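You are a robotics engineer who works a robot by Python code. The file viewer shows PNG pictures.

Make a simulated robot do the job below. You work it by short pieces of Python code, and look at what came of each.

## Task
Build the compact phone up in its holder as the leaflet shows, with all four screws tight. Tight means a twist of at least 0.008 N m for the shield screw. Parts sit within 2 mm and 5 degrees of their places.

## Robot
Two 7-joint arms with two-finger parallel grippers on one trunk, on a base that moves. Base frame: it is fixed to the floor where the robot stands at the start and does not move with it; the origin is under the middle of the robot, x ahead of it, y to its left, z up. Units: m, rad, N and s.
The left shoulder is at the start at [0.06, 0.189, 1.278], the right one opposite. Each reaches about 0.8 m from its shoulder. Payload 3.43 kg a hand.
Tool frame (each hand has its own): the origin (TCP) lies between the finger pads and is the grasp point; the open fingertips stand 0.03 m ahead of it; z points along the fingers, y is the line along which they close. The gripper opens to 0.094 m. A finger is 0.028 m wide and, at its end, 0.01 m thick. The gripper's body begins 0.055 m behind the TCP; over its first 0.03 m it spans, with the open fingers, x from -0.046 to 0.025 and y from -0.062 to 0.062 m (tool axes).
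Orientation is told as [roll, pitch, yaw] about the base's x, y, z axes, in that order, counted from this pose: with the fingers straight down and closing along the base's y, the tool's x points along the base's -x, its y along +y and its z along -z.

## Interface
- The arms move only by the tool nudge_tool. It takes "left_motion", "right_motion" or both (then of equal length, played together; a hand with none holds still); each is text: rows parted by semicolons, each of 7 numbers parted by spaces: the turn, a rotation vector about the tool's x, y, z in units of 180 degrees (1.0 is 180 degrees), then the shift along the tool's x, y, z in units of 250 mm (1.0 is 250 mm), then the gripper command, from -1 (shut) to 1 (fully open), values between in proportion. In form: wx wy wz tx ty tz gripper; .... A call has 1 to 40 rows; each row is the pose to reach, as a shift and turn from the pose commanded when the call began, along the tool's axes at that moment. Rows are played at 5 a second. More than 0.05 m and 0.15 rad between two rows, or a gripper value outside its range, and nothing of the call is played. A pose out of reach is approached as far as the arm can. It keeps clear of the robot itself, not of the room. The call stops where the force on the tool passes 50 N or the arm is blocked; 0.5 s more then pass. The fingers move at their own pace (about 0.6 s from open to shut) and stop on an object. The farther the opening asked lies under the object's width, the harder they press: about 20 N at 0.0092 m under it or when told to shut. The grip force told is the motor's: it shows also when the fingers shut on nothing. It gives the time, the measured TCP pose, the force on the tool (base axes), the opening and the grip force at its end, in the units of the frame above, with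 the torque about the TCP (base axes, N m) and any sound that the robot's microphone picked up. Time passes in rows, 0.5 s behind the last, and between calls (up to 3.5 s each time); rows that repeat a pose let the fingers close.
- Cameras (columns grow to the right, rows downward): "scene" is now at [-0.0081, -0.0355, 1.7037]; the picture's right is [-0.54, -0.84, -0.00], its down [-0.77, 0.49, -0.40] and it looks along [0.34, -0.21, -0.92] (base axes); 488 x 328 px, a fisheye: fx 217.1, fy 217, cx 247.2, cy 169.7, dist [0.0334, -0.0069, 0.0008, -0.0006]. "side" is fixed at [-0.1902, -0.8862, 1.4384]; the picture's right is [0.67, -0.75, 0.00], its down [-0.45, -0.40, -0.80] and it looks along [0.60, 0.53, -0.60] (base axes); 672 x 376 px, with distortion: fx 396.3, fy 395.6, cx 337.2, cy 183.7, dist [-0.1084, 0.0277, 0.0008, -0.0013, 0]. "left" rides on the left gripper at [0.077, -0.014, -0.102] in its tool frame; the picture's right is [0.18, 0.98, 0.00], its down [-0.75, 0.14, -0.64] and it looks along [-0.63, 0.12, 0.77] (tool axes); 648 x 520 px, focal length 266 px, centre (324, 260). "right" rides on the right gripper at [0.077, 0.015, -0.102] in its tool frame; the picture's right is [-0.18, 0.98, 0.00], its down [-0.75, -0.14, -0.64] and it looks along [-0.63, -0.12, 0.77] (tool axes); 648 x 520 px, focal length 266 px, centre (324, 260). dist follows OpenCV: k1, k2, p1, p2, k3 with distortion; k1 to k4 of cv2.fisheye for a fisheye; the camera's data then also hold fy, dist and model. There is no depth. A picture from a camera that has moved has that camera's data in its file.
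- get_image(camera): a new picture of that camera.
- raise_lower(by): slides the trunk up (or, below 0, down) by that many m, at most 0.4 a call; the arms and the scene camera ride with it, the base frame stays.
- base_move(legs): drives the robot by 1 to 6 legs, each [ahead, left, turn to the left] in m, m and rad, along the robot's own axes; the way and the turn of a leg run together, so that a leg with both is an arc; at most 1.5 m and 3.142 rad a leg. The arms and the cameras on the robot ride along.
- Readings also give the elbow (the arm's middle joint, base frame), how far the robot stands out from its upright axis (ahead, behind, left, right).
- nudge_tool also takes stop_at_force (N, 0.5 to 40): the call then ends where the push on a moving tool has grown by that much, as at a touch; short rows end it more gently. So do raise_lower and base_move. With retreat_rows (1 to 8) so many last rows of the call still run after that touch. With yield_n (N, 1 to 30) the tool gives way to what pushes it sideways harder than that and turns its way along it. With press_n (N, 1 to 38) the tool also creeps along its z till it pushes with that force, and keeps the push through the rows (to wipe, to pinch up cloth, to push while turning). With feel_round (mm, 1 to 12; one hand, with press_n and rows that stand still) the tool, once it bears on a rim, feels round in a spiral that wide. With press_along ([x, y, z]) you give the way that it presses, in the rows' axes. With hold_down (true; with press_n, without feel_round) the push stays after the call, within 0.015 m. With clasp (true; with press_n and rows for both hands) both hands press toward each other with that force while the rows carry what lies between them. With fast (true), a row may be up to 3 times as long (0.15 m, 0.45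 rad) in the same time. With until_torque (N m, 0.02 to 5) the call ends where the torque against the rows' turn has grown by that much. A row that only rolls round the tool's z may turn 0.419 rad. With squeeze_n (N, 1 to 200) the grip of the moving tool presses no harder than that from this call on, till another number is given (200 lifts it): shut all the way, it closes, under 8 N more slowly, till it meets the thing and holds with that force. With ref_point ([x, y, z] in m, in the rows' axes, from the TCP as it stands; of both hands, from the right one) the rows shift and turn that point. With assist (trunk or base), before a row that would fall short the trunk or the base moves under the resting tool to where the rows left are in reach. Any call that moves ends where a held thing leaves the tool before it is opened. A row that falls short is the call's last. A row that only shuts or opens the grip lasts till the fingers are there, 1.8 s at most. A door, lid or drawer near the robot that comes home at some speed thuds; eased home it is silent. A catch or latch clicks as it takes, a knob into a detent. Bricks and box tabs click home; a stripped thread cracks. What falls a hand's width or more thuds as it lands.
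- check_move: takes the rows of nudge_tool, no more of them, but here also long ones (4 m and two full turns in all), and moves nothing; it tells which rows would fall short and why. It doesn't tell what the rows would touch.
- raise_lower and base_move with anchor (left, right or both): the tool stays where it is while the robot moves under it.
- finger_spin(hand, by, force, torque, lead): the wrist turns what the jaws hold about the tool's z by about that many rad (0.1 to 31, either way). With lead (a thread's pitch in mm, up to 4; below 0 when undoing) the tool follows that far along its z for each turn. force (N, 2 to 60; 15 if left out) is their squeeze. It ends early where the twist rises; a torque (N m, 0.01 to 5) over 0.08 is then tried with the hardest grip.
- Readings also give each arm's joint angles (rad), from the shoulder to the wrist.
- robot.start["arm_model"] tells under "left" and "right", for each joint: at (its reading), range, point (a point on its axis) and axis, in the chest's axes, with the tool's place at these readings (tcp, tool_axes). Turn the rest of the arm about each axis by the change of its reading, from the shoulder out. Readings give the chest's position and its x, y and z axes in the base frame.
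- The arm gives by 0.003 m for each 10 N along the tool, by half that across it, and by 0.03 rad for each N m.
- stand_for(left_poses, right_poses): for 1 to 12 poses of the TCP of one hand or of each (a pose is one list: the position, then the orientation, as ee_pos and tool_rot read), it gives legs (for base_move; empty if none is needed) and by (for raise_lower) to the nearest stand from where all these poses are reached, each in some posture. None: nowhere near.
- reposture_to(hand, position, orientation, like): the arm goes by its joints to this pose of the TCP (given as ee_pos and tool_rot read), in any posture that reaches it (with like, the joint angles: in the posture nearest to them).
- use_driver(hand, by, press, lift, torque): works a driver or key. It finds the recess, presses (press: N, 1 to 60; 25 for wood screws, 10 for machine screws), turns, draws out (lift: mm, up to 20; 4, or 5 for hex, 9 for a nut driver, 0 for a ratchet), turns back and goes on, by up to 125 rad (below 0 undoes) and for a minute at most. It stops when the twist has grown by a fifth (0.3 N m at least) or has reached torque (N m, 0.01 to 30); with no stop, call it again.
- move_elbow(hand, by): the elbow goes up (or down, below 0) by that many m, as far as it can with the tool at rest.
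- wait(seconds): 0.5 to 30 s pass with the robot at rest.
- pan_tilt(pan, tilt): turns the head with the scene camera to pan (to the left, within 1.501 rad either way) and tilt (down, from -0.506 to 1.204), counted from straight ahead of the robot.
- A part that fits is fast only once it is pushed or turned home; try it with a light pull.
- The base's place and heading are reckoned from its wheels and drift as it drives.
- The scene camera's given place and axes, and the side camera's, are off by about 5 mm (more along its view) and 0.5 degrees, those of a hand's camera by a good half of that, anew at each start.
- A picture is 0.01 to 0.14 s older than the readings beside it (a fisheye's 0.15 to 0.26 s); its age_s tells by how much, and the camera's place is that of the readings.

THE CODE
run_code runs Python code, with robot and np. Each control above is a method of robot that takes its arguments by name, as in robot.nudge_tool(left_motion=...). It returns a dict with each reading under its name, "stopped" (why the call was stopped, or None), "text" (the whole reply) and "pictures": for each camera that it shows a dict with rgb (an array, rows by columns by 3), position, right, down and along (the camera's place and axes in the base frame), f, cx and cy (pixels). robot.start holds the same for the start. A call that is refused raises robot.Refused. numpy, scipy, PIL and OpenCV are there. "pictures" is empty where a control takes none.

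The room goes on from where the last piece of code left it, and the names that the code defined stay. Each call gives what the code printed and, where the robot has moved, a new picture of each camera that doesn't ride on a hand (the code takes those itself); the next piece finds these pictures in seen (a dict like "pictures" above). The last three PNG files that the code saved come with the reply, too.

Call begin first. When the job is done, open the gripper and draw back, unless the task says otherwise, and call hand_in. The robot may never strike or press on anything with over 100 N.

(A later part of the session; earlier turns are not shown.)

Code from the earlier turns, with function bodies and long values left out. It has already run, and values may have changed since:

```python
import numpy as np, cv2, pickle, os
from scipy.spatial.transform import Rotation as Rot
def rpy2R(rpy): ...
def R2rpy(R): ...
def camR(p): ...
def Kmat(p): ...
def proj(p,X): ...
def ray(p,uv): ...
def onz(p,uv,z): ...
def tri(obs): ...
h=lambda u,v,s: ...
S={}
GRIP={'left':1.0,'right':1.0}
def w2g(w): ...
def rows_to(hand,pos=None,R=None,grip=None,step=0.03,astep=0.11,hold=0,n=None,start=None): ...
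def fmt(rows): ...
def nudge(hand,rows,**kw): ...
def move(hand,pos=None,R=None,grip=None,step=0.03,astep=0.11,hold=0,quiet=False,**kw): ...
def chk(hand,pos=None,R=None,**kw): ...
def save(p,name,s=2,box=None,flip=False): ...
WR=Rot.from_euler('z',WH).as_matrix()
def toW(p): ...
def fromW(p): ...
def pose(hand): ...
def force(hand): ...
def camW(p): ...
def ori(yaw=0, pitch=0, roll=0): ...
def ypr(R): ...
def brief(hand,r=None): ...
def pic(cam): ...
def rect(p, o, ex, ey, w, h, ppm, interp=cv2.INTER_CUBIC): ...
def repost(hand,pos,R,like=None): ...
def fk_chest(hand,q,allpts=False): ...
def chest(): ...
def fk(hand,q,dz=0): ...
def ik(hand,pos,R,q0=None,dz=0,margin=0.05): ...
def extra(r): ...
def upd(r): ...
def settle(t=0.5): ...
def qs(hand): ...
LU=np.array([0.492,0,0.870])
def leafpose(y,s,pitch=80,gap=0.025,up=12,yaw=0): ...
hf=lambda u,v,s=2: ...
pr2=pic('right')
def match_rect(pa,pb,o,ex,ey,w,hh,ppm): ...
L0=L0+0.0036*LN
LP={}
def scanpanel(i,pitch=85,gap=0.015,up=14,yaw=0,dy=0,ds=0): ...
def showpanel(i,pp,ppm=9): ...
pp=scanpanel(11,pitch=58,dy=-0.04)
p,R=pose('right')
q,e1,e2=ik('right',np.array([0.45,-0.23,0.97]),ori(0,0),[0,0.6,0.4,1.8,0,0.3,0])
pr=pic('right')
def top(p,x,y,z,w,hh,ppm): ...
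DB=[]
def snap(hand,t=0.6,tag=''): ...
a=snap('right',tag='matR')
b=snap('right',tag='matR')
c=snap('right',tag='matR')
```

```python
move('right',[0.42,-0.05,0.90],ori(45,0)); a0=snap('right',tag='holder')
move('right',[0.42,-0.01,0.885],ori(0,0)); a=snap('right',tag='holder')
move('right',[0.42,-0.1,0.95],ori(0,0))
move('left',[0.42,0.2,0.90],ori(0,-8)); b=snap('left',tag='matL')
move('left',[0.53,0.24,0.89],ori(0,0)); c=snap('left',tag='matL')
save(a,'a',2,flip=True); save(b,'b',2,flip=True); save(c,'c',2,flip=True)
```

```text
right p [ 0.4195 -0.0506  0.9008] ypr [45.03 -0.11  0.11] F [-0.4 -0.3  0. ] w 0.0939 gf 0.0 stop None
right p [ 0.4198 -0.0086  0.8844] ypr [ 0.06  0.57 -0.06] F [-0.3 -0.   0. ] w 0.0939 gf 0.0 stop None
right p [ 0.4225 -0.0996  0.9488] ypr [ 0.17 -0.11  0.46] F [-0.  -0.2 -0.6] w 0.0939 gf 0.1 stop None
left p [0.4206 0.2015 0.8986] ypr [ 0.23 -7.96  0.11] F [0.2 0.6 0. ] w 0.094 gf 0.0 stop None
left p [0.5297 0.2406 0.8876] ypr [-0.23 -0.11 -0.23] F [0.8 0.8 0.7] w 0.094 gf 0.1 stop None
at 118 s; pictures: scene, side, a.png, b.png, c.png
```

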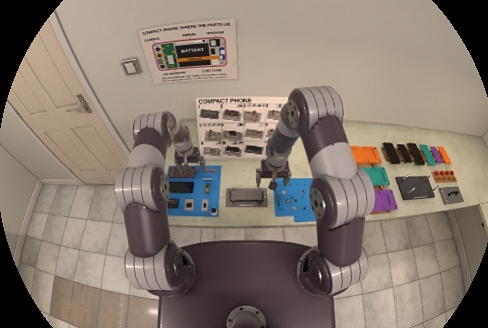

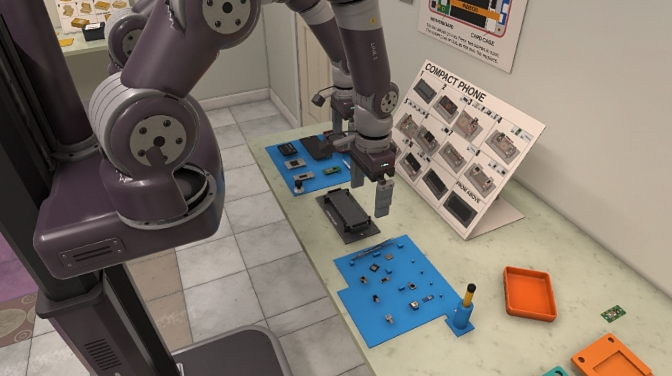

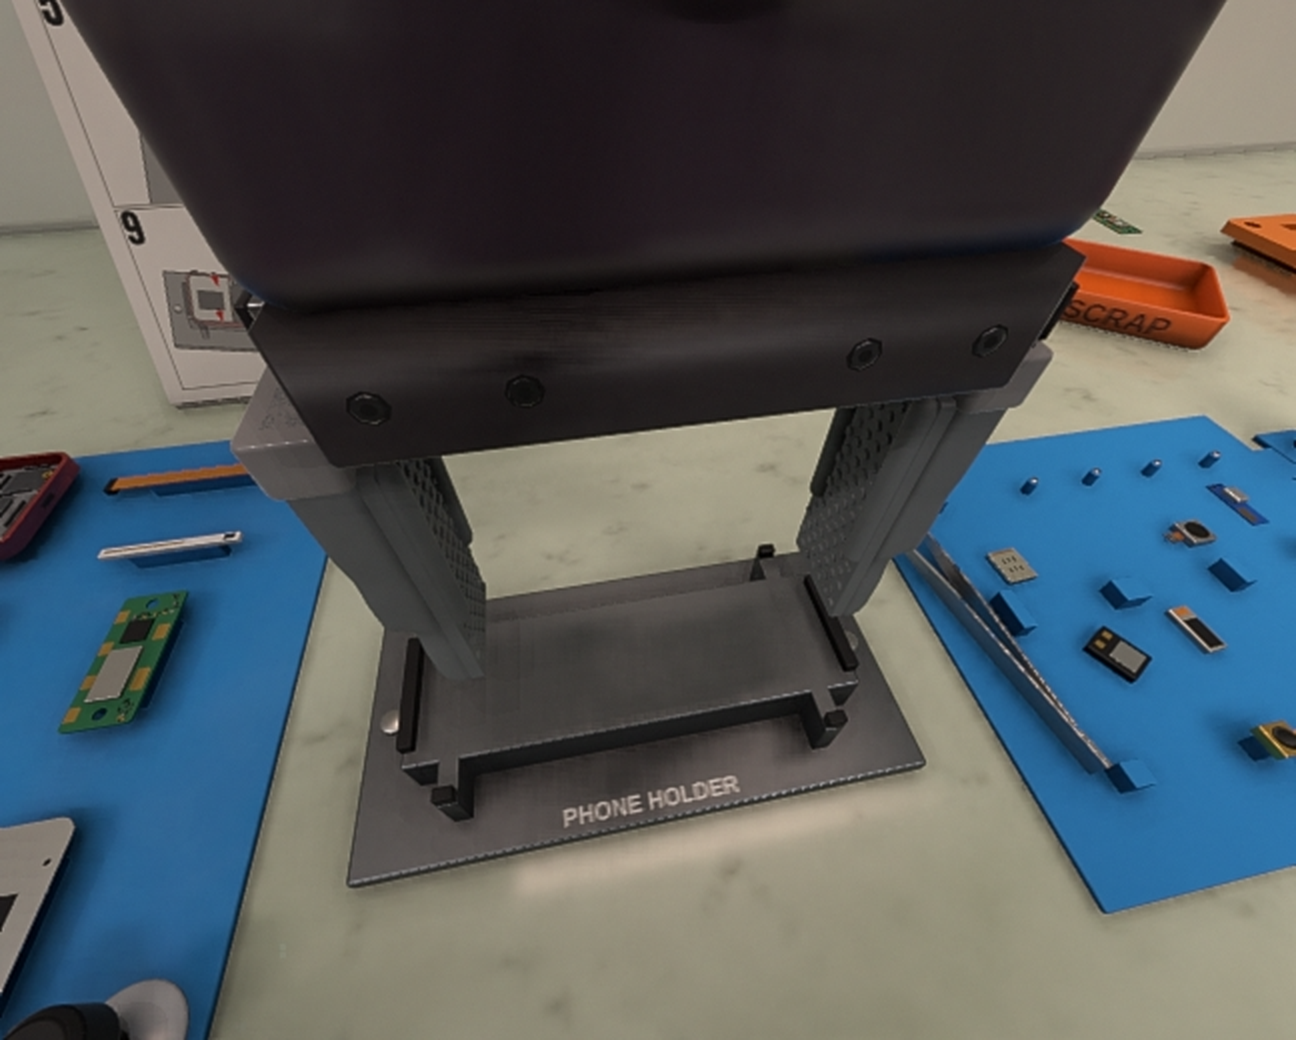

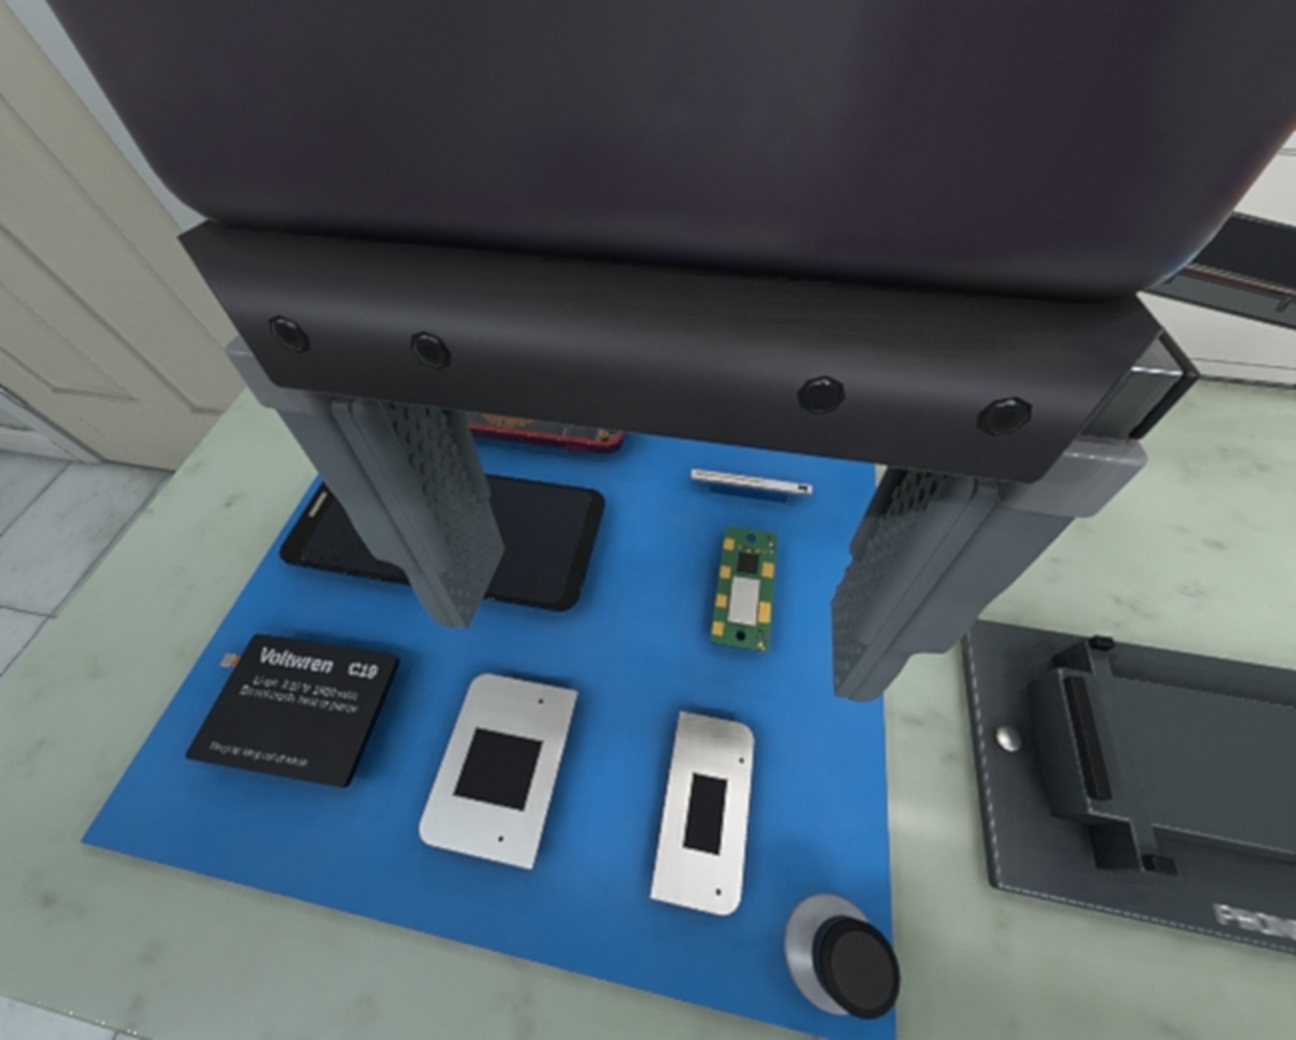

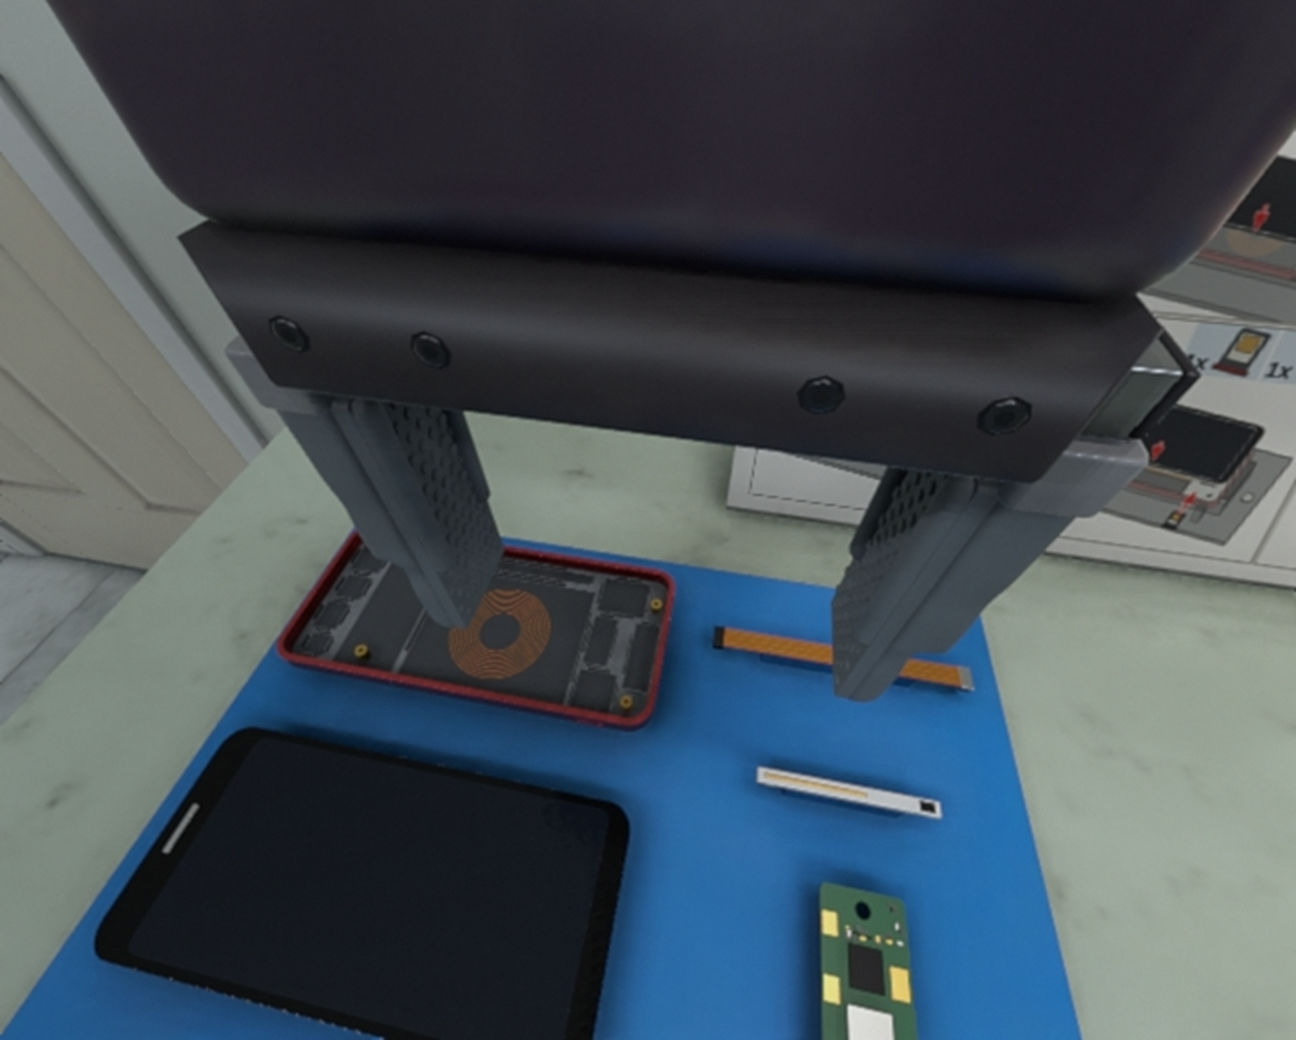

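```python
lib5 = r'''
from scipy.sparse import lil_matrix
from scipy import ndimage as ndi
def corr(p,c):
    # c: 3 shift (m) + 3 rotvec in camera axes, optional focal scale
    q=dict(p); R=camR(p); q['position']=p['position']+R@c[:3]; R2=R@Rot.from_rotvec(c[3:6]).as_matrix()
    q['right'],q['down'],q['along']=R2.T
    if len(c)>6: q['f']=p['f']*(1+c[6])
    if len(c)>7: q['cx']=p['cx']+c[7]; q['cy']=p['cy']+c[8]
    return q
HM={}
def handmask(cam):
    if cam not in HM:
        m=np.ones((1040,1296),np.uint8)
        if cam=='right': poly=[(0,0),(1296,0),(1240,10),(1110,240),(1070,380),(890,625),(820,630),(785,540),(815,425),(460,472),(500,580),(500,695),(430,695),(220,460),(225,300),(45,0)]
        else: poly=[(0,0),(1296,0),(1296,150),(1210,380),(1160,470),(890,715),(820,710),(820,590),(865,480),(485,425),(515,545),(480,640),(420,635),(215,355),(170,230),(35,0)]
        cv2.fillPoly(m,[np.array(poly,np.int32)],0)
        HM[cam]=cv2.resize(m[::-1,::-1].copy(),(648,520),interpolation=cv2.INTER_NEAREST)
        HM[cam][:3]=0;HM[cam][-3:]=0;HM[cam][:,:3]=0;HM[cam][:,-3:]=0
    return HM[cam]
def rectm(p,*a):
    q=dict(p); q['rgb']=handmask(p['cam']); return rect(q,*a,interp=cv2.INTER_NEAREST)
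def norm_img(A,s1,s2):
    g=cv2.cvtColor(A,7).astype(np.float32); g=cv2.GaussianBlur(g,(0,0),s1); m=cv2.GaussianBlur(g,(0,0),s2)
    return (g-m)/(m+10)
def peak(res):
    _,mx,_,(x,y)=cv2.minMaxLoc(res)
    if not(0<x<res.shape[1]-1 and 0<y<res.shape[0]-1): return None
    n=res[y-1:y+2,x-1:x+2].astype(float)
    g=np.array([n[1,2]-n[1,0],n[2,1]-n[0,1]])/2
    H=np.array([[n[1,2]+n[1,0]-2*n[1,1],(n[2,2]+n[0,0]-n[0,2]-n[2,0])/4],[0,n[2,1]+n[0,1]-2*n[1,1]]]);H[1,0]=H[0,1]
    ev=np.linalg.eigvalsh(H)
    if ev[1]>=-1e-5 or ev[1]/ev[0]<0.15: return None
    d=-np.linalg.solve(H,g)
    if np.abs(d).max()>1: return None
    return np.array([x,y])+d,mx
def tracks_plane(pics,o,ex,ey,w,hh,ppm,half=14,srch=14,thr=0.85,maxd=0.3,nper=60,valid=None,s1=1.2,s2=7,ql=0.03):
    o=np.asarray(o,float);ex=np.asarray(ex,float);ey=np.asarray(ey,float)
    Gs=[];Ms=[]
    for p in pics:
        A=rect(p,o,ex,ey,w,hh,ppm); H,W=A.shape[:2]
        u=(np.arange(W)-(W-1)/2)/ppm/1000; v=(np.arange(H)-(H-1)/2)/ppm/1000
        X=o+u[None,:,None]*ex+v[:,None,None]*ey
        D=X-p['position']; d=np.linalg.norm(D,axis=2); cs=np.abs(D@np.cross(ex,ey))/d
        M=rectm(p,o,ex,ey,w,hh,ppm)*(d<maxd)*(cs>0.55)
        if valid is not None: M=M*valid(X,A)
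        Ms.append(cv2.erode(M.astype(np.uint8),np.ones((2*half+7,2*half+7),np.uint8),borderValue=0)); Gs.append(norm_img(A,s1,s2))
    f=lambda pt:o+(pt[0]-(W-1)/2)/ppm/1000*ex+(pt[1]-(H-1)/2)/ppm/1000*ey
    used=np.ones((H,W),np.uint8); T=[]; b=half+srch+1
    used[:b]=0;used[-b:]=0;used[:,:b]=0;used[:,-b:]=0
    for i,p in enumerate(pics):
        c=cv2.goodFeaturesToTrack(Gs[i],nper,ql,half*1.5,mask=Ms[i]*used,blockSize=half)
        if c is None: continue
        for x,y in c[:,0].astype(int):
            tp=Gs[i][y-half:y+half+1,x-half:x+half+1]; obs=[(i,proj(p,f((x,y))))]
            for j,q in enumerate(pics):
                if j==i or not Ms[j][y,x]: continue
                pk=peak(cv2.matchTemplate(Gs[j][y-half-srch:y+half+srch+1,x-half-srch:x+half+srch+1],tp,cv2.TM_CCOEFF_NORMED))
                if pk and pk[1]>thr: obs.append((j,proj(q,f(pk[0]-srch+[x,y]))))
            if len(obs)>=2: T.append((f((x,y)),obs)); cv2.circle(used,(int(x),int(y)),int(half*1.5),0,-1)
    return T
def ba(pics,T,sp=0.0003,sr=0.001,spx=0.25,intr=False,c0=None,verbose=True,sc=(0.005,0.01),nit=12):
    cams=sorted(set(p['cam'] for p in pics)); nc=9; n=len(pics); m=len(T)
    C=np.zeros((len(cams),nc)); D=np.zeros((n,6)); X=np.array([t[0] for t in T])
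    if c0: C=np.array([c0[c] for c in cams],float)
    I=np.array([j for t in T for j,_ in t[1]]); K=np.array([k for k,t in enumerate(T) for _ in t[1]]); U=np.array([uv for t in T for _,uv in t[1]])
    ci=np.array([cams.index(p['cam']) for p in pics]); Rn=np.array([camR(p) for p in pics]); Pn=np.array([p['position'] for p in pics])
    Tn=np.array([p['tcp'][0] for p in pics])
    def res(C,D,X):
        Cc=C[ci]; P=Pn+np.einsum('nij,nj->ni',Rn,Cc[:,:3]); R=Rn@Rot.from_rotvec(Cc[:,3:6]).as_matrix()
        dR=Rot.from_rotvec(D[:,3:]).as_matrix(); P=Tn+np.einsum('nij,nj->ni',dR,P-Tn)+D[:,:3]; R=dR@R
        c=np.einsum('nji,nj->ni',R[I],X[K]-P[I])
        return c[:,:2]/c[:,2:]*(266*(1+Cc[I,6:7]))+[324,260]+Cc[I,7:9]-U
    import scipy.sparse as sps, scipy.sparse.linalg as spl
    N=len(I); rows=np.arange(2*N).reshape(N,2)
    pri=np.r_[np.tile([1/sc[0]]*3+[1/sc[1]]*3+([1/0.02,1/3,1/3] if intr else [1e6,1e4,1e4]),len(cams)),np.tile([1/sp]*3+[1/sr]*3,n),np.ones(3*m)*10]
    X0=X.copy(); Cp=C.copy()*0
    if c0 and not intr: Cp[:,6:]=C[:,6:]
    for it in range(nit):
        r=res(C,D,X); rr=[];cc=[];vv=[]; e=1e-6
        w=1/np.sqrt(1+(np.linalg.norm(r,axis=1)/(2*spx if it>3 else 2))**2)/spx
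        for k in range(nc):
            d=C.copy(); d[:,k]+=e; vv.append((res(d,D,X)-r)/e*w[:,None]); cc.append(np.repeat((ci[I]*nc+k)[:,None],2,1)); rr.append(rows)
        for k in range(6):
            d=D.copy(); d[:,k]+=e; vv.append((res(C,d,X)-r)/e*w[:,None]); cc.append(np.repeat((C.size+I*6+k)[:,None],2,1)); rr.append(rows)
        for k in range(3):
            d=X.copy(); d[:,k]+=e; vv.append((res(C,D,d)-r)/e*w[:,None]); cc.append(np.repeat((C.size+D.size+K*3+k)[:,None],2,1)); rr.append(rows)
        J=sps.csr_matrix((np.ravel(vv),(np.ravel(rr),np.ravel(cc))),shape=(2*N,len(pri)))
        x=np.r_[(C-Cp).ravel(),D.ravel(),(X-X0).ravel()]
        A=(J.T@J+sps.diags(pri**2)).tocsc(); lu=spl.splu(A)
        dx=-lu.solve(J.T@(r*w[:,None]).ravel()+pri**2*x)
        C=C+dx[:C.size].reshape(C.shape); D=D+dx[C.size:C.size+D.size].reshape(D.shape); X=X+dx[C.size+D.size:].reshape(X.shape)
    r=res(C,D,X); E=np.zeros((len(pri),C.size)); E[:C.size]=np.eye(C.size); sd=np.sqrt(np.diag(lu.solve(E)[:C.size])).reshape(C.shape)
    if verbose:
        print('obs',N,'pts',m,'median px',np.median(np.linalg.norm(r,axis=1)))
        for k,c in enumerate(cams): print(c,'mm',C[k,:3]*1e3,'mrad',C[k,3:6]*1e3,C[k,6:],'\n   sd',sd[k,:6]*1e3,sd[k,6:])
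        print('pose dev rms mm/mrad',D.std(0)*1e3)
    return dict(zip(cams,C)),D,X,(I,K,r)
'''
open('lib5.py','w').write(lib5); exec(lib5)
LPs=[pr2]+[v[0] for v in LP.values()]
T=tracks_plane(LPs,L0+0.15*LU+[0,0.013,0],[0,-1,0],-LU,0.42,0.30,3,srch=20)
C,D,X,_=ba(LPs,T,sp=0.002,sr=0.005); print(np.round(D*1e3,2))
```

```text
obs 950 pts 318 median px 0.03398959723308853
right mm [ 0.7802 -0.0845 -0.6911] mrad [-3.9456  0.8339 -4.2074] [ 0. -0. -0.] 
   sd [3.4477 2.3957 2.3663 7.1596 4.2201 4.2333] [0.     0.0001 0.0001]
pose dev rms mm/mrad [0.4558 0.4638 0.6093 0.8998 0.671  0.7009]
[[ 0.54 -0.35  0.59 -0.17 -1.12 -0.77]
 [ 0.26 -0.49  0.05  0.27  0.28 -1.29]
 [ 0.15  0.56 -0.07 -0.77  0.4   0.9 ]
 [ 0.17  0.24 -0.91  1.27 -0.09  0.91]
 [ 0.27 -0.72  0.09 -1.14 -1.48 -0.52]
 [-0.3  -0.67 -1.   -0.95  0.14  0.03]
 [ 0.11  0.6  -0.35 -0.67 -0.12  0.25]
 [-1.04  0.32  0.66 -0.41 -0.41 -0.57]
 [ 0.3  -0.12 -0.52 -0.77 -0.06  0.19]
 [-0.57  0.2   0.51  0.56  1.02  0.38]
 [ 0.44  0.38  0.9   1.72  0.36 -0.92]]
at 118 s; pictures: none, as the robot has not moved
```

```python
lib6 = r'''
CMD={}
def resetcmd(hand): CMD[hand]=pose(hand)
def nudge(hand,rows,**kw):
    r=robot.nudge_tool(**{hand+'_motion':fmt(rows)},**kw); upd(r); GRIP[hand]=float(rows[-1][6])
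    ex=' '.join(extra(r))
    if r['stopped'] or 'reach' in ex or any(k in kw for k in('press_n','yield_n','ref_point','feel_round')) or hand not in CMD: resetcmd(hand)
    else:
        p,R=CMD[hand]; l=np.array(rows[-1]); CMD[hand]=(p+R@l[3:6]*0.25,R@Rot.from_rotvec(l[:3]*np.pi).as_matrix())
        if np.linalg.norm(CMD[hand][0]-pose(hand)[0])>0.006: print('  !! cmd off by',CMD[hand][0]-pose(hand)[0])
    return r
def move(hand,pos=None,R=None,grip=None,step=0.03,astep=0.11,hold=0,quiet=False,n=None,**kw):
    if hand not in CMD: resetcmd(hand)
    r=nudge(hand,rows_to(hand,pos,R,grip,step,astep,hold,n,start=CMD[hand]),**kw)
    if not quiet or r['stopped']: brief(hand)
    return r
def rel(hand,d=(0,0,0),dR=None,**kw):
    p,R=CMD[hand]
    return move(hand,p+np.asarray(d,float),R if dR is None else dR@R,**kw)
def repost(hand,pos,R,like=None):
    kw={} if like is None else {'like':[float(v) for v in like]}
    r=upd(robot.reposture_to(hand=hand,position=[float(v) for v in fromW(pos)],orientation=[float(v) for v in R2rpy(WR@R)],**kw)); brief(hand)
    CMD[hand]=(np.array(pos,float),R); return r
def top(p,x,y,z,w,hh,ppm): return rect(p,[x,y,z],[0,-1,0],[-1,0,0],w,hh,ppm)
def snap(hand,t=0.6,tag=''):
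    if t: settle(t)
    p=pic(hand); p['tag']=tag; p['time']=S['time']; p['q']=qs(hand); p['cmd']=CMD.get(hand); p['id']=len(DB); DB.append(p); return p
'''
open('lib6.py','w').write(lib6); exec(lib6)
for i,p in enumerate(DB): p['id']=i
move('left',[0.42,0.32,0.98],ori(0,0))
views=[(0.44,-0.12,0.89,-45,0,0),(0.42,-0.10,0.89,-90,0,0),(0.40,-0.02,0.89,-90,-15,0),(0.40,0.03,0.90,-50,10,0),(0.48,0.0,0.89,0,-20,0),(0.38,0.0,0.89,0,15,0),
(0.45,0.03,0.90,0,0,20),(0.45,-0.04,0.90,0,0,-20),(0.45,0.04,0.89,50,0,0),(0.42,0.05,0.89,90,0,0),(0.42,-0.05,0.89,90,-15,0),(0.40,-0.08,0.90,130,0,0),(0.42,-0.20,0.89,90,0,0),(0.46,-0.22,0.89,45,0,0),(0.50,-0.25,0.885,0,0,0),(0.40,-0.25,0.89,0,0,0),(0.42,-0.12,0.98,0,0,0)]
for v in views:
    r=move('right',v[:3],ori(*v[3:]),quiet=True); p=snap('right',1.0,'cal')
    print(v,np.round((p['tcp'][0]-CMD['right'][0])*1e3,1),np.round(Rot.from_matrix(p['tcp'][1]@CMD['right'][1].T).as_rotvec()*1e3,1),qs('right'))
```

```text
left p [0.4197 0.3167 0.9807] ypr [0.23 0.29 0.11] F [ 0.6 -0.4 -0.5] w 0.094 gf 0.0 stop None
(0.44, -0.12, 0.89, -45, 0, 0) [-3.1 -3.2  0.6] [-4.2 -2.8 -4.6] [-0.171  0.874  0.33   1.693 -0.014  0.239  0.972]
(0.42, -0.1, 0.89, -90, 0, 0) [-0.9 -2.7  1.5] [-3.  -4.  -7.2] [-0.236  0.838  0.368  1.733 -0.017  0.199  1.827]
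(0.4, -0.02, 0.89, -90, -15, 0) [-0.1 -3.   0.8] [-4.8  0.  -7.2] [-0.323  0.646  0.757  1.489  0.995  0.291  0.935]
(0.4, 0.03, 0.9, -50, 10, 0) [-1.7 -0.4  1.7] [ 0.6 -4.6 -4.6] [-0.658  0.878  0.318  1.642 -0.555  0.339  2.061]
  >> right hand out of reach, approached as far as the arm can: row 10 (row 10: joint 6 at its end (1 is at the shoulder); short by 0.007 m and 0.07 rad)
(0.48, 0.0, 0.89, 0, -20, 0) [-0.1  0.2  0.1] [-2.  -1.9 -1.4] [-0.372  1.285  0.014  1.173  0.141  0.963  0.344]
(0.38, 0.0, 0.89, 0, 15, 0) [-0.1 -0.8  1.5] [-4.8  0.8  2.7] [-0.614  0.347  1.234  1.258 -1.059  0.175  1.646]
(0.45, 0.03, 0.9, 0, 0, 20) [ 1.1 -1.  -0.7] [-5.1 -2.  -0. ] [-0.361  1.208 -0.223  1.845 -2.077 -0.368  2.485]
  >> right hand out of reach, approached as far as the arm can: row 3 (row 3: joint 7 at its end (1 is at the shoulder); short by 0.012 m and 0.14 rad)
(0.45, -0.04, 0.9, 0, 0, -20) [-0.2  0.   0.1] [-2. -0.  0.] [-0.394  1.19  -0.223  1.827 -2.585 -0.325  3.005]
  >> right hand out of reach, approached as far as the arm can: row 5 (row 5: joint 5 at its end (1 is at the shoulder); short by 0.004 m and 0.105 rad)
(0.45, 0.04, 0.89, 50, 0, 0) [0.  0.2 0.1] [ 0.6  1.3 -3. ] [-0.454  1.211 -0.222  1.761 -2.854 -0.374  2.939]
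  >> right hand out of reach, approached as far as the arm can: row 2 (row 2: joint 5 at its end (1 is at the shoulder); short by 0.003 m and 0.087 rad)
(0.42, 0.05, 0.89, 90, 0, 0) [-0.2  0.1  0. ] [0. 0. 0.] [-0.463  1.21  -0.215  1.763 -2.861 -0.37   2.834]
  >> right hand out of reach, approached as far as the arm can: row 1 (row 1: joint 5 at its end (1 is at the shoulder); short by 0.005 m and 0.087 rad)
(0.42, -0.05, 0.89, 90, -15, 0) [0. 0. 0.] [-1.   1.7 -0. ] [-0.461  1.21  -0.213  1.765 -2.861 -0.368  2.815]
  >> right hand out of reach, approached as far as the arm can: row 4 (row 4: joint 5 at its end (1 is at the shoulder); short by 0.006 m and 0.105 rad)
(0.4, -0.08, 0.9, 130, 0, 0) [-0.   0.1 -0.1] [ 2.1  0.9 -1.9] [-0.429  1.168 -0.182  1.831 -2.845 -0.332  2.431]
  >> right hand out of reach, approached as far as the arm can: row 2 (row 2: joint 5 at its end (1 is at the shoulder); short by 0.015 m and 0.052 rad)
(0.42, -0.2, 0.89, 90, 0, 0) [-0.  -0.2 -0.1] [0.5 0.8 0. ] [-0.342  1.129 -0.148  1.897 -2.862 -0.281  2.208]
  >> right hand out of reach, approached as far as the arm can: row 1 (row 1: joint 5 at its end (1 is at the shoulder); short by 0.005 m and 0.017 rad)
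(0.46, -0.22, 0.89, 45, 0, 0) [ 0.1  0.4 -0.2] [-3.   0.8  2. ] [-0.293  1.119 -0.136  1.913 -2.855 -0.258  2.176]
  >> right hand out of reach, approached as far as the arm can: row 1 (row 1: joint 5 at its end (1 is at the shoulder); short by 0.006 m and 0.035 rad)
(0.5, -0.25, 0.885, 0, 0, 0) [0.1 0.1 0. ] [-0.9 -4.4  2.8] [-0.253  1.126 -0.133  1.906 -2.857 -0.255  2.217]
  >> right hand out of reach, approached as far as the arm can: row 7 (row 7: joint 5 at its end (1 is at the shoulder); short by 0.009 m and 0.052 rad)
(0.4, -0.25, 0.89, 0, 0, 0) [0.1 0.1 0. ] [0. 0. 0.] [ 0.061  1.054 -0.07   2.068 -2.866 -0.091  2.56 ]
  >> right hand out of reach, approached as far as the arm can: row 1 (row 1: joint 5 at its end (1 is at the shoulder); short by 0.014 m and 0.017 rad)
(0.42, -0.12, 0.98, 0, 0, 0) [ 0.  -0.1  0.1] [0. 0. 0.] [ 0.035  1.037 -0.084  2.093 -2.875 -0.096  2.621]
at 159 s; pictures: scene, side
```

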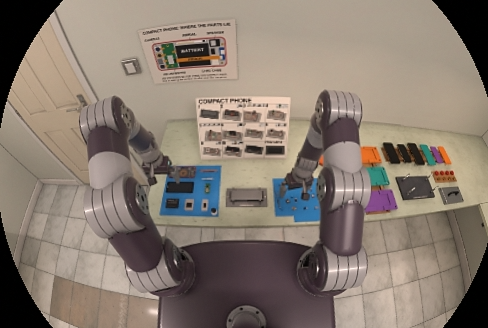

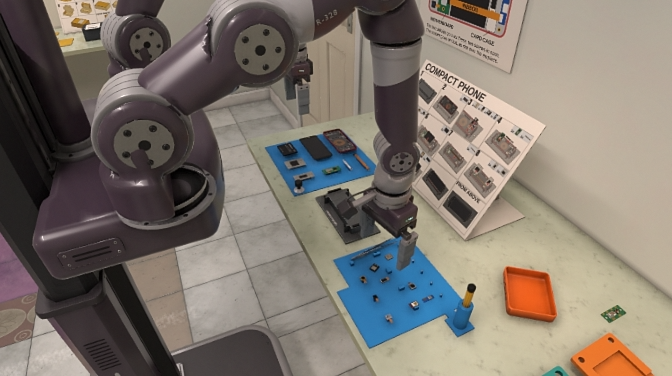

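```python
lib7=r'''
class Halt(Exception): pass
def move(hand,pos=None,R=None,grip=None,step=0.03,astep=0.11,hold=0,quiet=False,n=None,ok=False,**kw):
    if hand not in CMD: resetcmd(hand)
    r=nudge(hand,rows_to(hand,pos,R,grip,step,astep,hold,n,start=CMD[hand]),**kw)
    if not quiet or r['stopped']: brief(hand)
    if not ok and (r['stopped'] or 'reach' in ' '.join(extra(r))): raise Halt('move ended early')
    return r
'''
open('lib7.py','w').write(lib7); exec(lib7)
upd(robot.raise_lower(by=0.15)); resetcmd('left'); resetcmd('right'); brief('right')
q,e1,e2=ik('right',np.array([0.40,-0.2,1.14]),ori(0,0),[0,0.5,0.3,1.8,0,0.6,0])
repost('right',[0.40,-0.2,1.14],ori(0,0),q); print(qs('right'),S['chest position'])
cz=S['chest position'][2]
for zc in (1.2,1.15,1.1,1.05,1.0):
    print(zc)
    for p in ([0.34,-0.2,0.84],[0.40,0,0.86],[0.47,-0.25,0.84],[0.54,-0.3,0.84],[0.45,-0.38,1.0],[0.40,0,0.95]):
        print('   ',p,ik('right',np.array(p),ori(0,0),[0,0.6,0.35,1.7,0,0.5,0],dz=zc-cz))
```

```text
right p [ 0.4078 -0.1959  1.0483] ypr [12.43  0.4   1.38] F [ 0.5  0.1 -0.9] w 0.0939 gf 0.1 stop None
right p [ 0.4004 -0.1993  1.1408] ypr [ 0.17 -0.11 -0.06] F [0.  0.2 0.7] w 0.0939 gf 0.0 stop None
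[ 0.033  0.531  0.279  1.998  0.002  0.333 -0.04 ] [-0.0214, -0.2513, 1.3686]
1.2
    [0.34, -0.2, 0.84] (array([ 0.0483,  0.7103,  0.6665,  1.8428, -0.0304, -0.0793, -0.02  ]), np.float64(0.00011151399214909998), np.float64(6.4367257289413e-05))
    [0.4, 0, 0.86] (array([-0.5036,  0.8469,  0.4388,  1.5857,  0.0053,  0.268 ,  0.4964]), np.float64(0.0001153085304213086), np.float64(0.00013656961034432265))
    [0.47, -0.25, 0.84] (array([ 0.1533,  0.9709,  0.3873,  1.4528,  0.0078,  0.3296, -0.1627]), np.float64(8.94679523961785e-05), np.float64(3.8904051774207526e-05))
    [0.54, -0.3, 0.84] (array([ 0.2317,  1.2082,  0.1998,  1.1313,  0.0046,  0.6016, -0.2375]), np.float64(0.00026451415579561353), np.float64(8.21938762791084e-05))
    [0.45, -0.38, 1.0] (array([ 0.4615,  0.6434,  0.267 ,  1.5726,  0.0044,  0.6584, -0.4671]), np.float64(9.856285355669777e-05), np.float64(6.973953682564353e-05))
    [0.4, 0, 0.95] (array([-0.5032,  0.6124,  0.383 ,  1.7211,  0.0034,  0.4229,  0.4981]), np.float64(0.00010482623145992024), np.float64(9.804447297103973e-05))
1.15
    [0.34, -0.2, 0.84] (array([ 0.0487,  0.4951,  0.7115,  1.9031,  0.0786,  0.0307, -0.1294]), np.float64(0.00018242629050077097), np.float64(0.00040774049811259807))
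    [0.4, 0, 0.86] (array([-0.5034,  0.7107,  0.4138,  1.6692,  0.0041,  0.3456,  0.4974]), np.float64(0.00010716975871003735), np.float64(0.00011316814330152836))
    [0.47, -0.25, 0.84] (array([ 0.1536,  0.832 ,  0.3749,  1.54  ,  0.0066,  0.3937, -0.1617]), np.float64(6.0555899697520266e-05), np.float64(3.369972708459807e-05))
    [0.54, -0.3, 0.84] (array([ 0.2319,  1.0703,  0.2063,  1.2154,  0.0043,  0.6488, -0.2374]), np.float64(0.0002123401720763434), np.float64(7.396741558880129e-05))
    [0.45, -0.38, 1.0] (array([ 0.4619,  0.5591,  0.2214,  1.5846,  0.0038,  0.7763, -0.4667]), np.float64(0.00010411754241059453), np.float64(6.617995749674729e-05))
    [0.4, 0, 0.95] (array([-0.5031,  0.5035,  0.3344,  1.7648,  0.0027,  0.5365,  0.4987]), np.float64(0.00010599732667879203), np.float64(8.335011246003534e-05))
1.1
    [0.34, -0.2, 0.84] (array([ 0.0492,  0.4029,  0.5559,  2.0612,  0.0201,  0.1204, -0.0712]), np.float64(0.00011435783488342413), np.float64(7.361941961701351e-05))
    [0.4, 0, 0.86] (array([-0.5032,  0.5893,  0.374 ,  1.7318,  0.0032,  0.4441,  0.4982]), np.float64(0.00010473220668130827), np.float64(9.475226538501562e-05))
    [0.47, -0.25, 0.84] (array([ 0.1539,  0.7085,  0.3468,  1.607 ,  0.0055,  0.4784, -0.1608]), np.float64(4.156546352418268e-05), np.float64(2.943121968373135e-05))
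    [0.54, -0.3, 0.84] (array([ 0.2322,  0.9524,  0.196 ,  1.275 ,  0.0039,  0.7174, -0.2372]), np.float64(0.00018338376710896903), np.float64(7.110635322626102e-05))
    [0.45, -0.38, 1.0] (array([ 0.4622,  0.4935,  0.1704,  1.57  ,  0.0034,  0.9075, -0.4663]), np.float64(0.0001171017378051098), np.float64(6.607818868418676e-05))
    [0.4, 0, 0.95] (array([-0.5029,  0.4114,  0.2789,  1.7825,  0.0022,  0.6665,  0.4991]), np.float64(0.00011083339538031016), np.float64(7.267639147853922e-05))
1.05
    [0.34, -0.2, 0.84] (array([ 0.0496,  0.2708,  0.4705,  2.1363,  0.0093,  0.2627, -0.0606]), np.float64(0.00011553502304005573), np.float64(5.10136844472995e-05))
    [0.4, 0, 0.86] (array([-0.503 ,  0.4837,  0.3238,  1.7705,  0.0026,  0.5613,  0.4988]), np.float64(0.00010669707943306424), np.float64(8.091239824866218e-05))
    [0.47, -0.25, 0.84] (array([ 0.1542,  0.6007,  0.3067,  1.6514,  0.0046,  0.5818, -0.1601]), np.float64(3.639397096145394e-05), np.float64(2.7051874785076485e-05))
    [0.54, -0.3, 0.84] (array([ 0.2324,  0.8533,  0.1725,  1.3103,  0.0036,  0.8046, -0.237 ]), np.float64(0.0001720353494084678), np.float64(7.235217824458107e-05))
    [0.45, -0.38, 1.0] (array([ 0.4624,  0.5705, -0.215 ,  1.8081,  0.0033,  0.9099, -0.4663]), np.float64(6.903580612547203), np.float64(3.8901981518728905))
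    [0.4, 0, 0.95] (array([-0.5027,  0.3378,  0.2198,  1.7723,  0.0019,  0.8094,  0.4993]), np.float64(0.00011862709179379098), np.float64(6.565945243510098e-05))
1.0
    [0.34, -0.2, 0.84] (array([ 0.05  ,  0.1526,  0.3817,  2.1767,  0.0058,  0.4294, -0.0573]), np.float64(0.00012293249655493356), np.float64(4.045421189170856e-05))
    [0.4, 0, 0.86] (array([-0.5029,  0.3952,  0.2673,  1.7827,  0.0022,  0.6942,  0.4991]), np.float64(0.00011218488151111432), np.float64(7.098231308430474e-05))
    [0.47, -0.25, 0.84] (array([ 0.1545,  0.5097,  0.2583,  1.671 ,  0.0039,  0.7016, -0.1595]), np.float64(4.600417963271442e-05), np.float64(2.7607847937471362e-05))
    [0.54, -0.3, 0.84] (array([ 0.2327,  0.7732,  0.1388,  1.3202,  0.0033,  0.9086, -0.2368]), np.float64(0.00017665438249918493), np.float64(7.745644391957501e-05))
    [0.45, -0.38, 1.0] (array([ 0.4626,  0.4593, -0.215 ,  1.8313,  0.0032,  0.9099, -0.4662]), np.float64(15.980114224150668), np.float64(8.930028894435234))
    [0.4, 0, 0.95] (array([-0.5026,  0.4645, -0.2149,  1.9619,  0.0017,  0.9099,  0.4995]), np.float64(1.9452396115613064), np.float64(1.025061809401176))
at 164 s; pictures: scene, side
```

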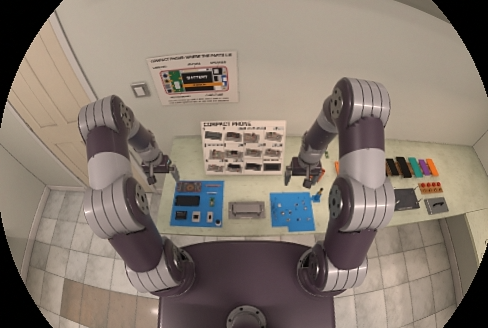

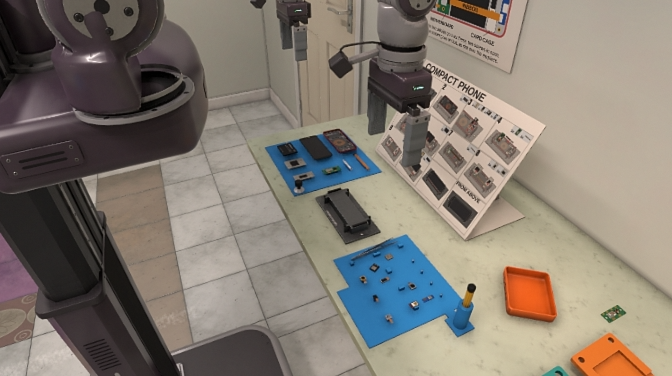

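```python
upd(robot.raise_lower(by=-0.16)); resetcmd('left'); resetcmd('right')
move('left',[0.42,0.28,1.06],ori()); move('right',[0.42,-0.2,1.06],ori())
print(S['chest position'])
upd(robot.raise_lower(by=1.09-S['chest position'][2])); resetcmd('left'); resetcmd('right'); brief('left'); brief('right'); print(S['chest position'],qs('left'),qs('right'))
```

```text
left p [0.4184 0.2801 1.0583] ypr [ 0.17  0.06 -0.06] F [-0.6 -0.1  0.4] w 0.094 gf 0.1 stop None
right p [ 0.4194 -0.2017  1.0604] ypr [-0.23  0.11  0.06] F [ 0.   0.2 -1.1] w 0.0939 gf 0.1 stop None
[-0.0227, -0.2512, 1.2089]
left p [0.4184 0.2801 0.9409] ypr [ 0.17  0.06 -0.06] F [0.3 0.6 0.2] w 0.094 gf 0.0 stop None
right p [ 0.4208 -0.2026  0.942 ] ypr [-0.23  0.11  0.06] F [ 0.4 -0.6  0.3] w 0.0939 gf 0.0 stop None
[-0.0229, -0.2501, 1.0879] [ 0.248  0.284  0.431  1.761  0.     0.661 -0.243] [ 0.038  0.4    0.173  1.958  0.003  0.609 -0.038]
at 172 s; pictures: scene, side
```

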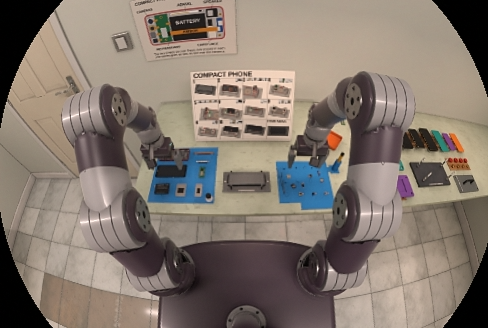

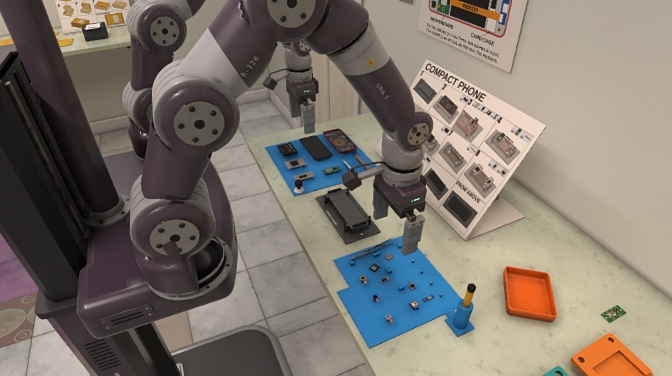

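```python
def tour(hand,views,tag='cal'):
    for v in views:
        move(hand,v[:3],ori(*v[3:]),quiet=True); p=snap(hand,1.0,tag)
        print(v,np.round((p['tcp'][0]-CMD[hand][0])*1e3,1),np.round(Rot.from_matrix(p['tcp'][1]@CMD[hand][1].T).as_rotvec()*1e3,1),qs(hand))
tour('right',[(0.50,-0.25,0.885,0,0,0),(0.42,-0.25,0.885,0,0,0),(0.44,-0.22,0.89,50,0,0),(0.42,-0.20,0.89,95,0,0),(0.40,-0.12,0.89,130,0,0),(0.42,-0.05,0.89,90,0,0),(0.42,0.07,0.89,90,0,0),(0.45,0.08,0.89,45,0,0),(0.46,0.12,0.89,0,0,0),(0.44,-0.02,0.90,0,0,-12),(0.42,-0.2,0.90,-70,0,0),(0.42,-0.22,0.94,0,0,0)])
tour('left',[(0.45,0.30,0.89,0,0,0),(0.45,0.27,0.895,60,0,0),(0.45,0.22,0.895,90,0,0),(0.50,0.18,0.895,30,0,0),(0.42,0.14,0.90,-40,0,0),(0.45,0.20,0.895,-90,0,0),(0.42,0.08,0.90,-130,0,0),(0.41,0.0,0.89,-90,0,0),(0.42,-0.06,0.89,-45,0,0),(0.44,-0.06,0.89,0,0,0),(0.44,0.02,0.89,0,0,0),(0.42,0.0,0.90,0,0,12),(0.43,0.03,0.90,60,0,0),(0.42,0.06,0.90,90,0,0),(0.42,0.12,0.92,0,15,0),(0.42,0.26,0.94,0,0,0)])
```

```text
(0.5, -0.25, 0.885, 0, 0, 0) [ 0.5  1.4 -0.6] [-3. -2.  2.] [ 0.136  0.731  0.14   1.602 -0.005  0.665 -0.136]
(0.42, -0.25, 0.885, 0, 0, 0) [-1.6  1.6  1.1] [-3. -2.  2.] [ 0.162  0.504  0.255  1.918 -0.009  0.461 -0.161]
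(0.44, -0.22, 0.89, 50, 0, 0) [-1.6  0.6  1.2] [-0.9  2.1  2.3] [ 0.082  0.531  0.239  1.852 -0.003  0.518 -0.958]
(0.42, -0.2, 0.89, 95, 0, 0) [0.5 0.1 0.9] [1.7 3.2 3.9] [ 0.035  0.478  0.274  1.916  0.003  0.476 -1.702]
(0.4, -0.12, 0.89, 130, 0, 0) [-0.4 -0.4  0.9] [-4.4 -1.  -1.9] [-0.202  0.436  0.302  1.965 -0.009  0.435 -2.059]
(0.42, -0.05, 0.89, 90, 0, 0) [-1.7  0.6 -0.6] [-5.   4.  -0.8] [-0.374  0.534  0.262  1.812 -0.009  0.534 -1.192]
(0.42, 0.07, 0.89, 90, 0, 0) [-0.4 -1.6  2.7] [-5.   4.  -0.8] [-0.62   0.686  0.192  1.581 -0.005  0.686 -0.948]
(0.45, 0.08, 0.89, 45, 0, 0) [-0.5  1.  -0.9] [-5.7  5.6  2.6] [-0.604  0.785  0.155  1.431 -0.002  0.773 -0.185]
(0.46, 0.12, 0.89, 0, 0, 0) [ 0.5  1.2 -1. ] [-5.  2.  0.] [-0.656  0.899  0.108  1.265 -0.003  0.874  0.656]
(0.44, -0.02, 0.9, 0, 0, -12) [-0.7 -0.3  0.2] [0.4 3.  2. ] [-0.506  0.639  0.232  1.597 -0.257  0.792  0.693]
(0.42, -0.2, 0.9, -70, 0, 0) [ 0.9 -1.2 -0.2] [-5.4  0.2  0.7] [ 0.031  0.424  0.351  1.869 -0.009  0.496  1.196]
(0.42, -0.22, 0.94, 0, 0, 0) [0.7 1.8 1.1] [ 2.  2. -1.] [ 0.086  0.347  0.309  1.873 -0.002  0.613 -0.086]
(0.45, 0.3, 0.89, 0, 0, 0) [ 1.9  1.8 -2.6] [ 2. -1. -7.] [ 0.278  0.494  0.454  1.595  0.     0.597 -0.281]
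(0.45, 0.27, 0.895, 60, 0, 0) [-0.8  0.4 -1.9] [ 8.8 -2.8 -3.2] [ 0.202  0.452  0.468  1.628 -0.014  0.588  0.853]
(0.45, 0.22, 0.895, 90, 0, 0) [ 0.6  1.  -2.7] [ 5.  -2.  -6.8] [ 0.079  0.431  0.482  1.653 -0.01   0.574  1.499]
(0.5, 0.18, 0.895, 30, 0, 0) [-2.6 -1.  -2. ] [ 4.7  3.9 -5.6] [-0.024  0.583  0.403  1.459 -0.01   0.698  0.553]
(0.42, 0.14, 0.9, -40, 0, 0) [-0.   0.2 -3.1] [ 5.9  5.5 -5.9] [-0.138  0.346  0.515  1.749 -0.009  0.538 -0.557]
(0.45, 0.2, 0.895, -90, 0, 0) [-0.3 -0.4 -1.5] [ 3.   3.  -3.2] [ 0.028  0.429  0.483  1.648 -0.005  0.581 -1.595]
(0.42, 0.08, 0.9, -130, 0, 0) [ 0.3  1.2 -0.9] [ 2.2 -0.5 -5.1] [-0.29   0.375  0.501  1.705 -0.002  0.56  -1.979]
(0.41, 0.0, 0.89, -90, 0, 0) [-1.5 -0.2 -3. ] [ 2.   2.  -4.2] [-0.496  0.457  0.485  1.618 -0.002  0.583 -1.077]
(0.42, -0.06, 0.89, -45, 0, 0) [-0.5  0.9 -3.8] [ 8.5 -1.5 -9.6] [-0.606  0.581  0.422  1.459 -0.012  0.684 -0.176]
(0.44, -0.06, 0.89, 0, 0, 0) [-0.9 -0.2 -2.4] [ 10.    2.9 -10. ] [-0.581  0.641  0.393  1.381 -0.01   0.733  0.583]
(0.44, 0.02, 0.89, 0, 0, 0) [ 0.3  1.  -2.9] [ 7.  1. -1.] [-0.417  0.513  0.463  1.538 -0.007  0.63   0.424]
(0.42, 0.0, 0.9, 0, 0, 12) [-0.3  1.1 -2.5] [ 9.6  3.  -5. ] [-0.571  0.545  0.431  1.496 -0.253  0.806  0.756]
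(0.43, 0.03, 0.9, 60, 0, 0) [-0.9 -0.3 -2.7] [ 1.1  4.  -7.2] [-0.407  0.44   0.497  1.578 -0.002  0.627  1.45 ]
(0.42, 0.06, 0.9, 90, 0, 0) [-0.7  0.9 -1.7] [ 6.   1.  -1.8] [-0.344  0.375  0.527  1.656 -0.009  0.585  1.922]
(0.42, 0.12, 0.92, 0, 15, 0) [-0.9 -0.7 -2.4] [ 3.9 -1.2 -2. ] [-0.225  0.197  0.532  1.955 -0.307  0.209  0.517]
(0.42, 0.26, 0.94, 0, 0, 0) [-1.5 -1.7 -1.9] [ 4.  5. -8.] [ 0.188  0.342  0.337  1.845 -0.01   0.62  -0.185]
at 254 s; pictures: scene, side
```

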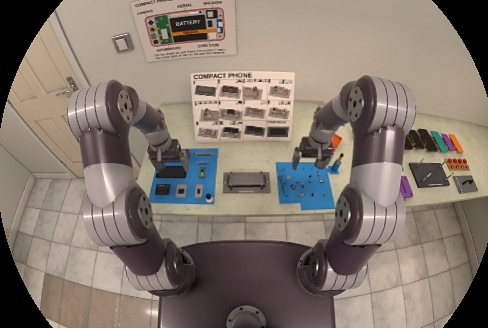

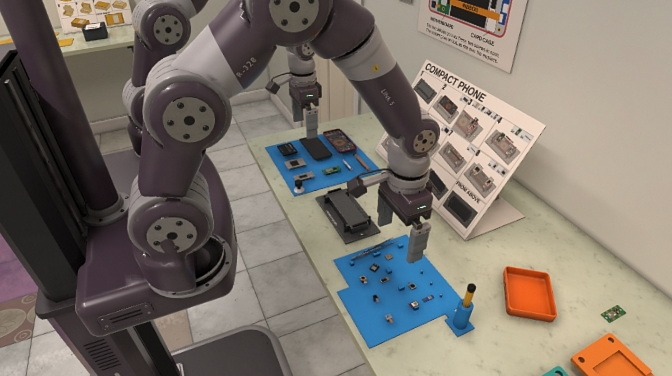

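```python
def mosaic(pics,x,y,z,w,hh,ppm,pw=6):
    acc=0;ws=0
    for p in pics:
        a=([x,y,z],[0,-1,0],[-1,0,0],w,hh,ppm)
        A=rect(p,*a).astype(np.float32); M=rectm(p,*a).astype(np.float32); H,W=M.shape
        u=y-(np.arange(W)-(W-1)/2)/ppm/1000; v=x-(np.arange(H)-(H-1)/2)/ppm/1000
        c=p['position']; d=np.sqrt((u[None]-c[1])**2+(v[:,None]-c[0])**2+(z-c[2])**2)
        wt=M*((c[2]-z)/d)**pw*(0.15/d)**pw
        acc=acc+A*wt[...,None]; ws=ws+wt
    return np.clip(acc/(ws[...,None]+1e-12),0,255).astype(np.uint8)
save(mosaic(DB,0.44,0.0,0.803,0.90,0.34,2,12),'a',1)
A=top(DB[4],0.42,0,0.8,0.36,0.30,3); G=norm_img(A,1.5,8)
save(np.clip(G*2500+128,0,255).astype(np.uint8),'b',1)
pickle.dump(DB,open('DB.pkl','wb')); print(len(DB))
```

```text
52
at 254 s; pictures: a.png, b.png
```

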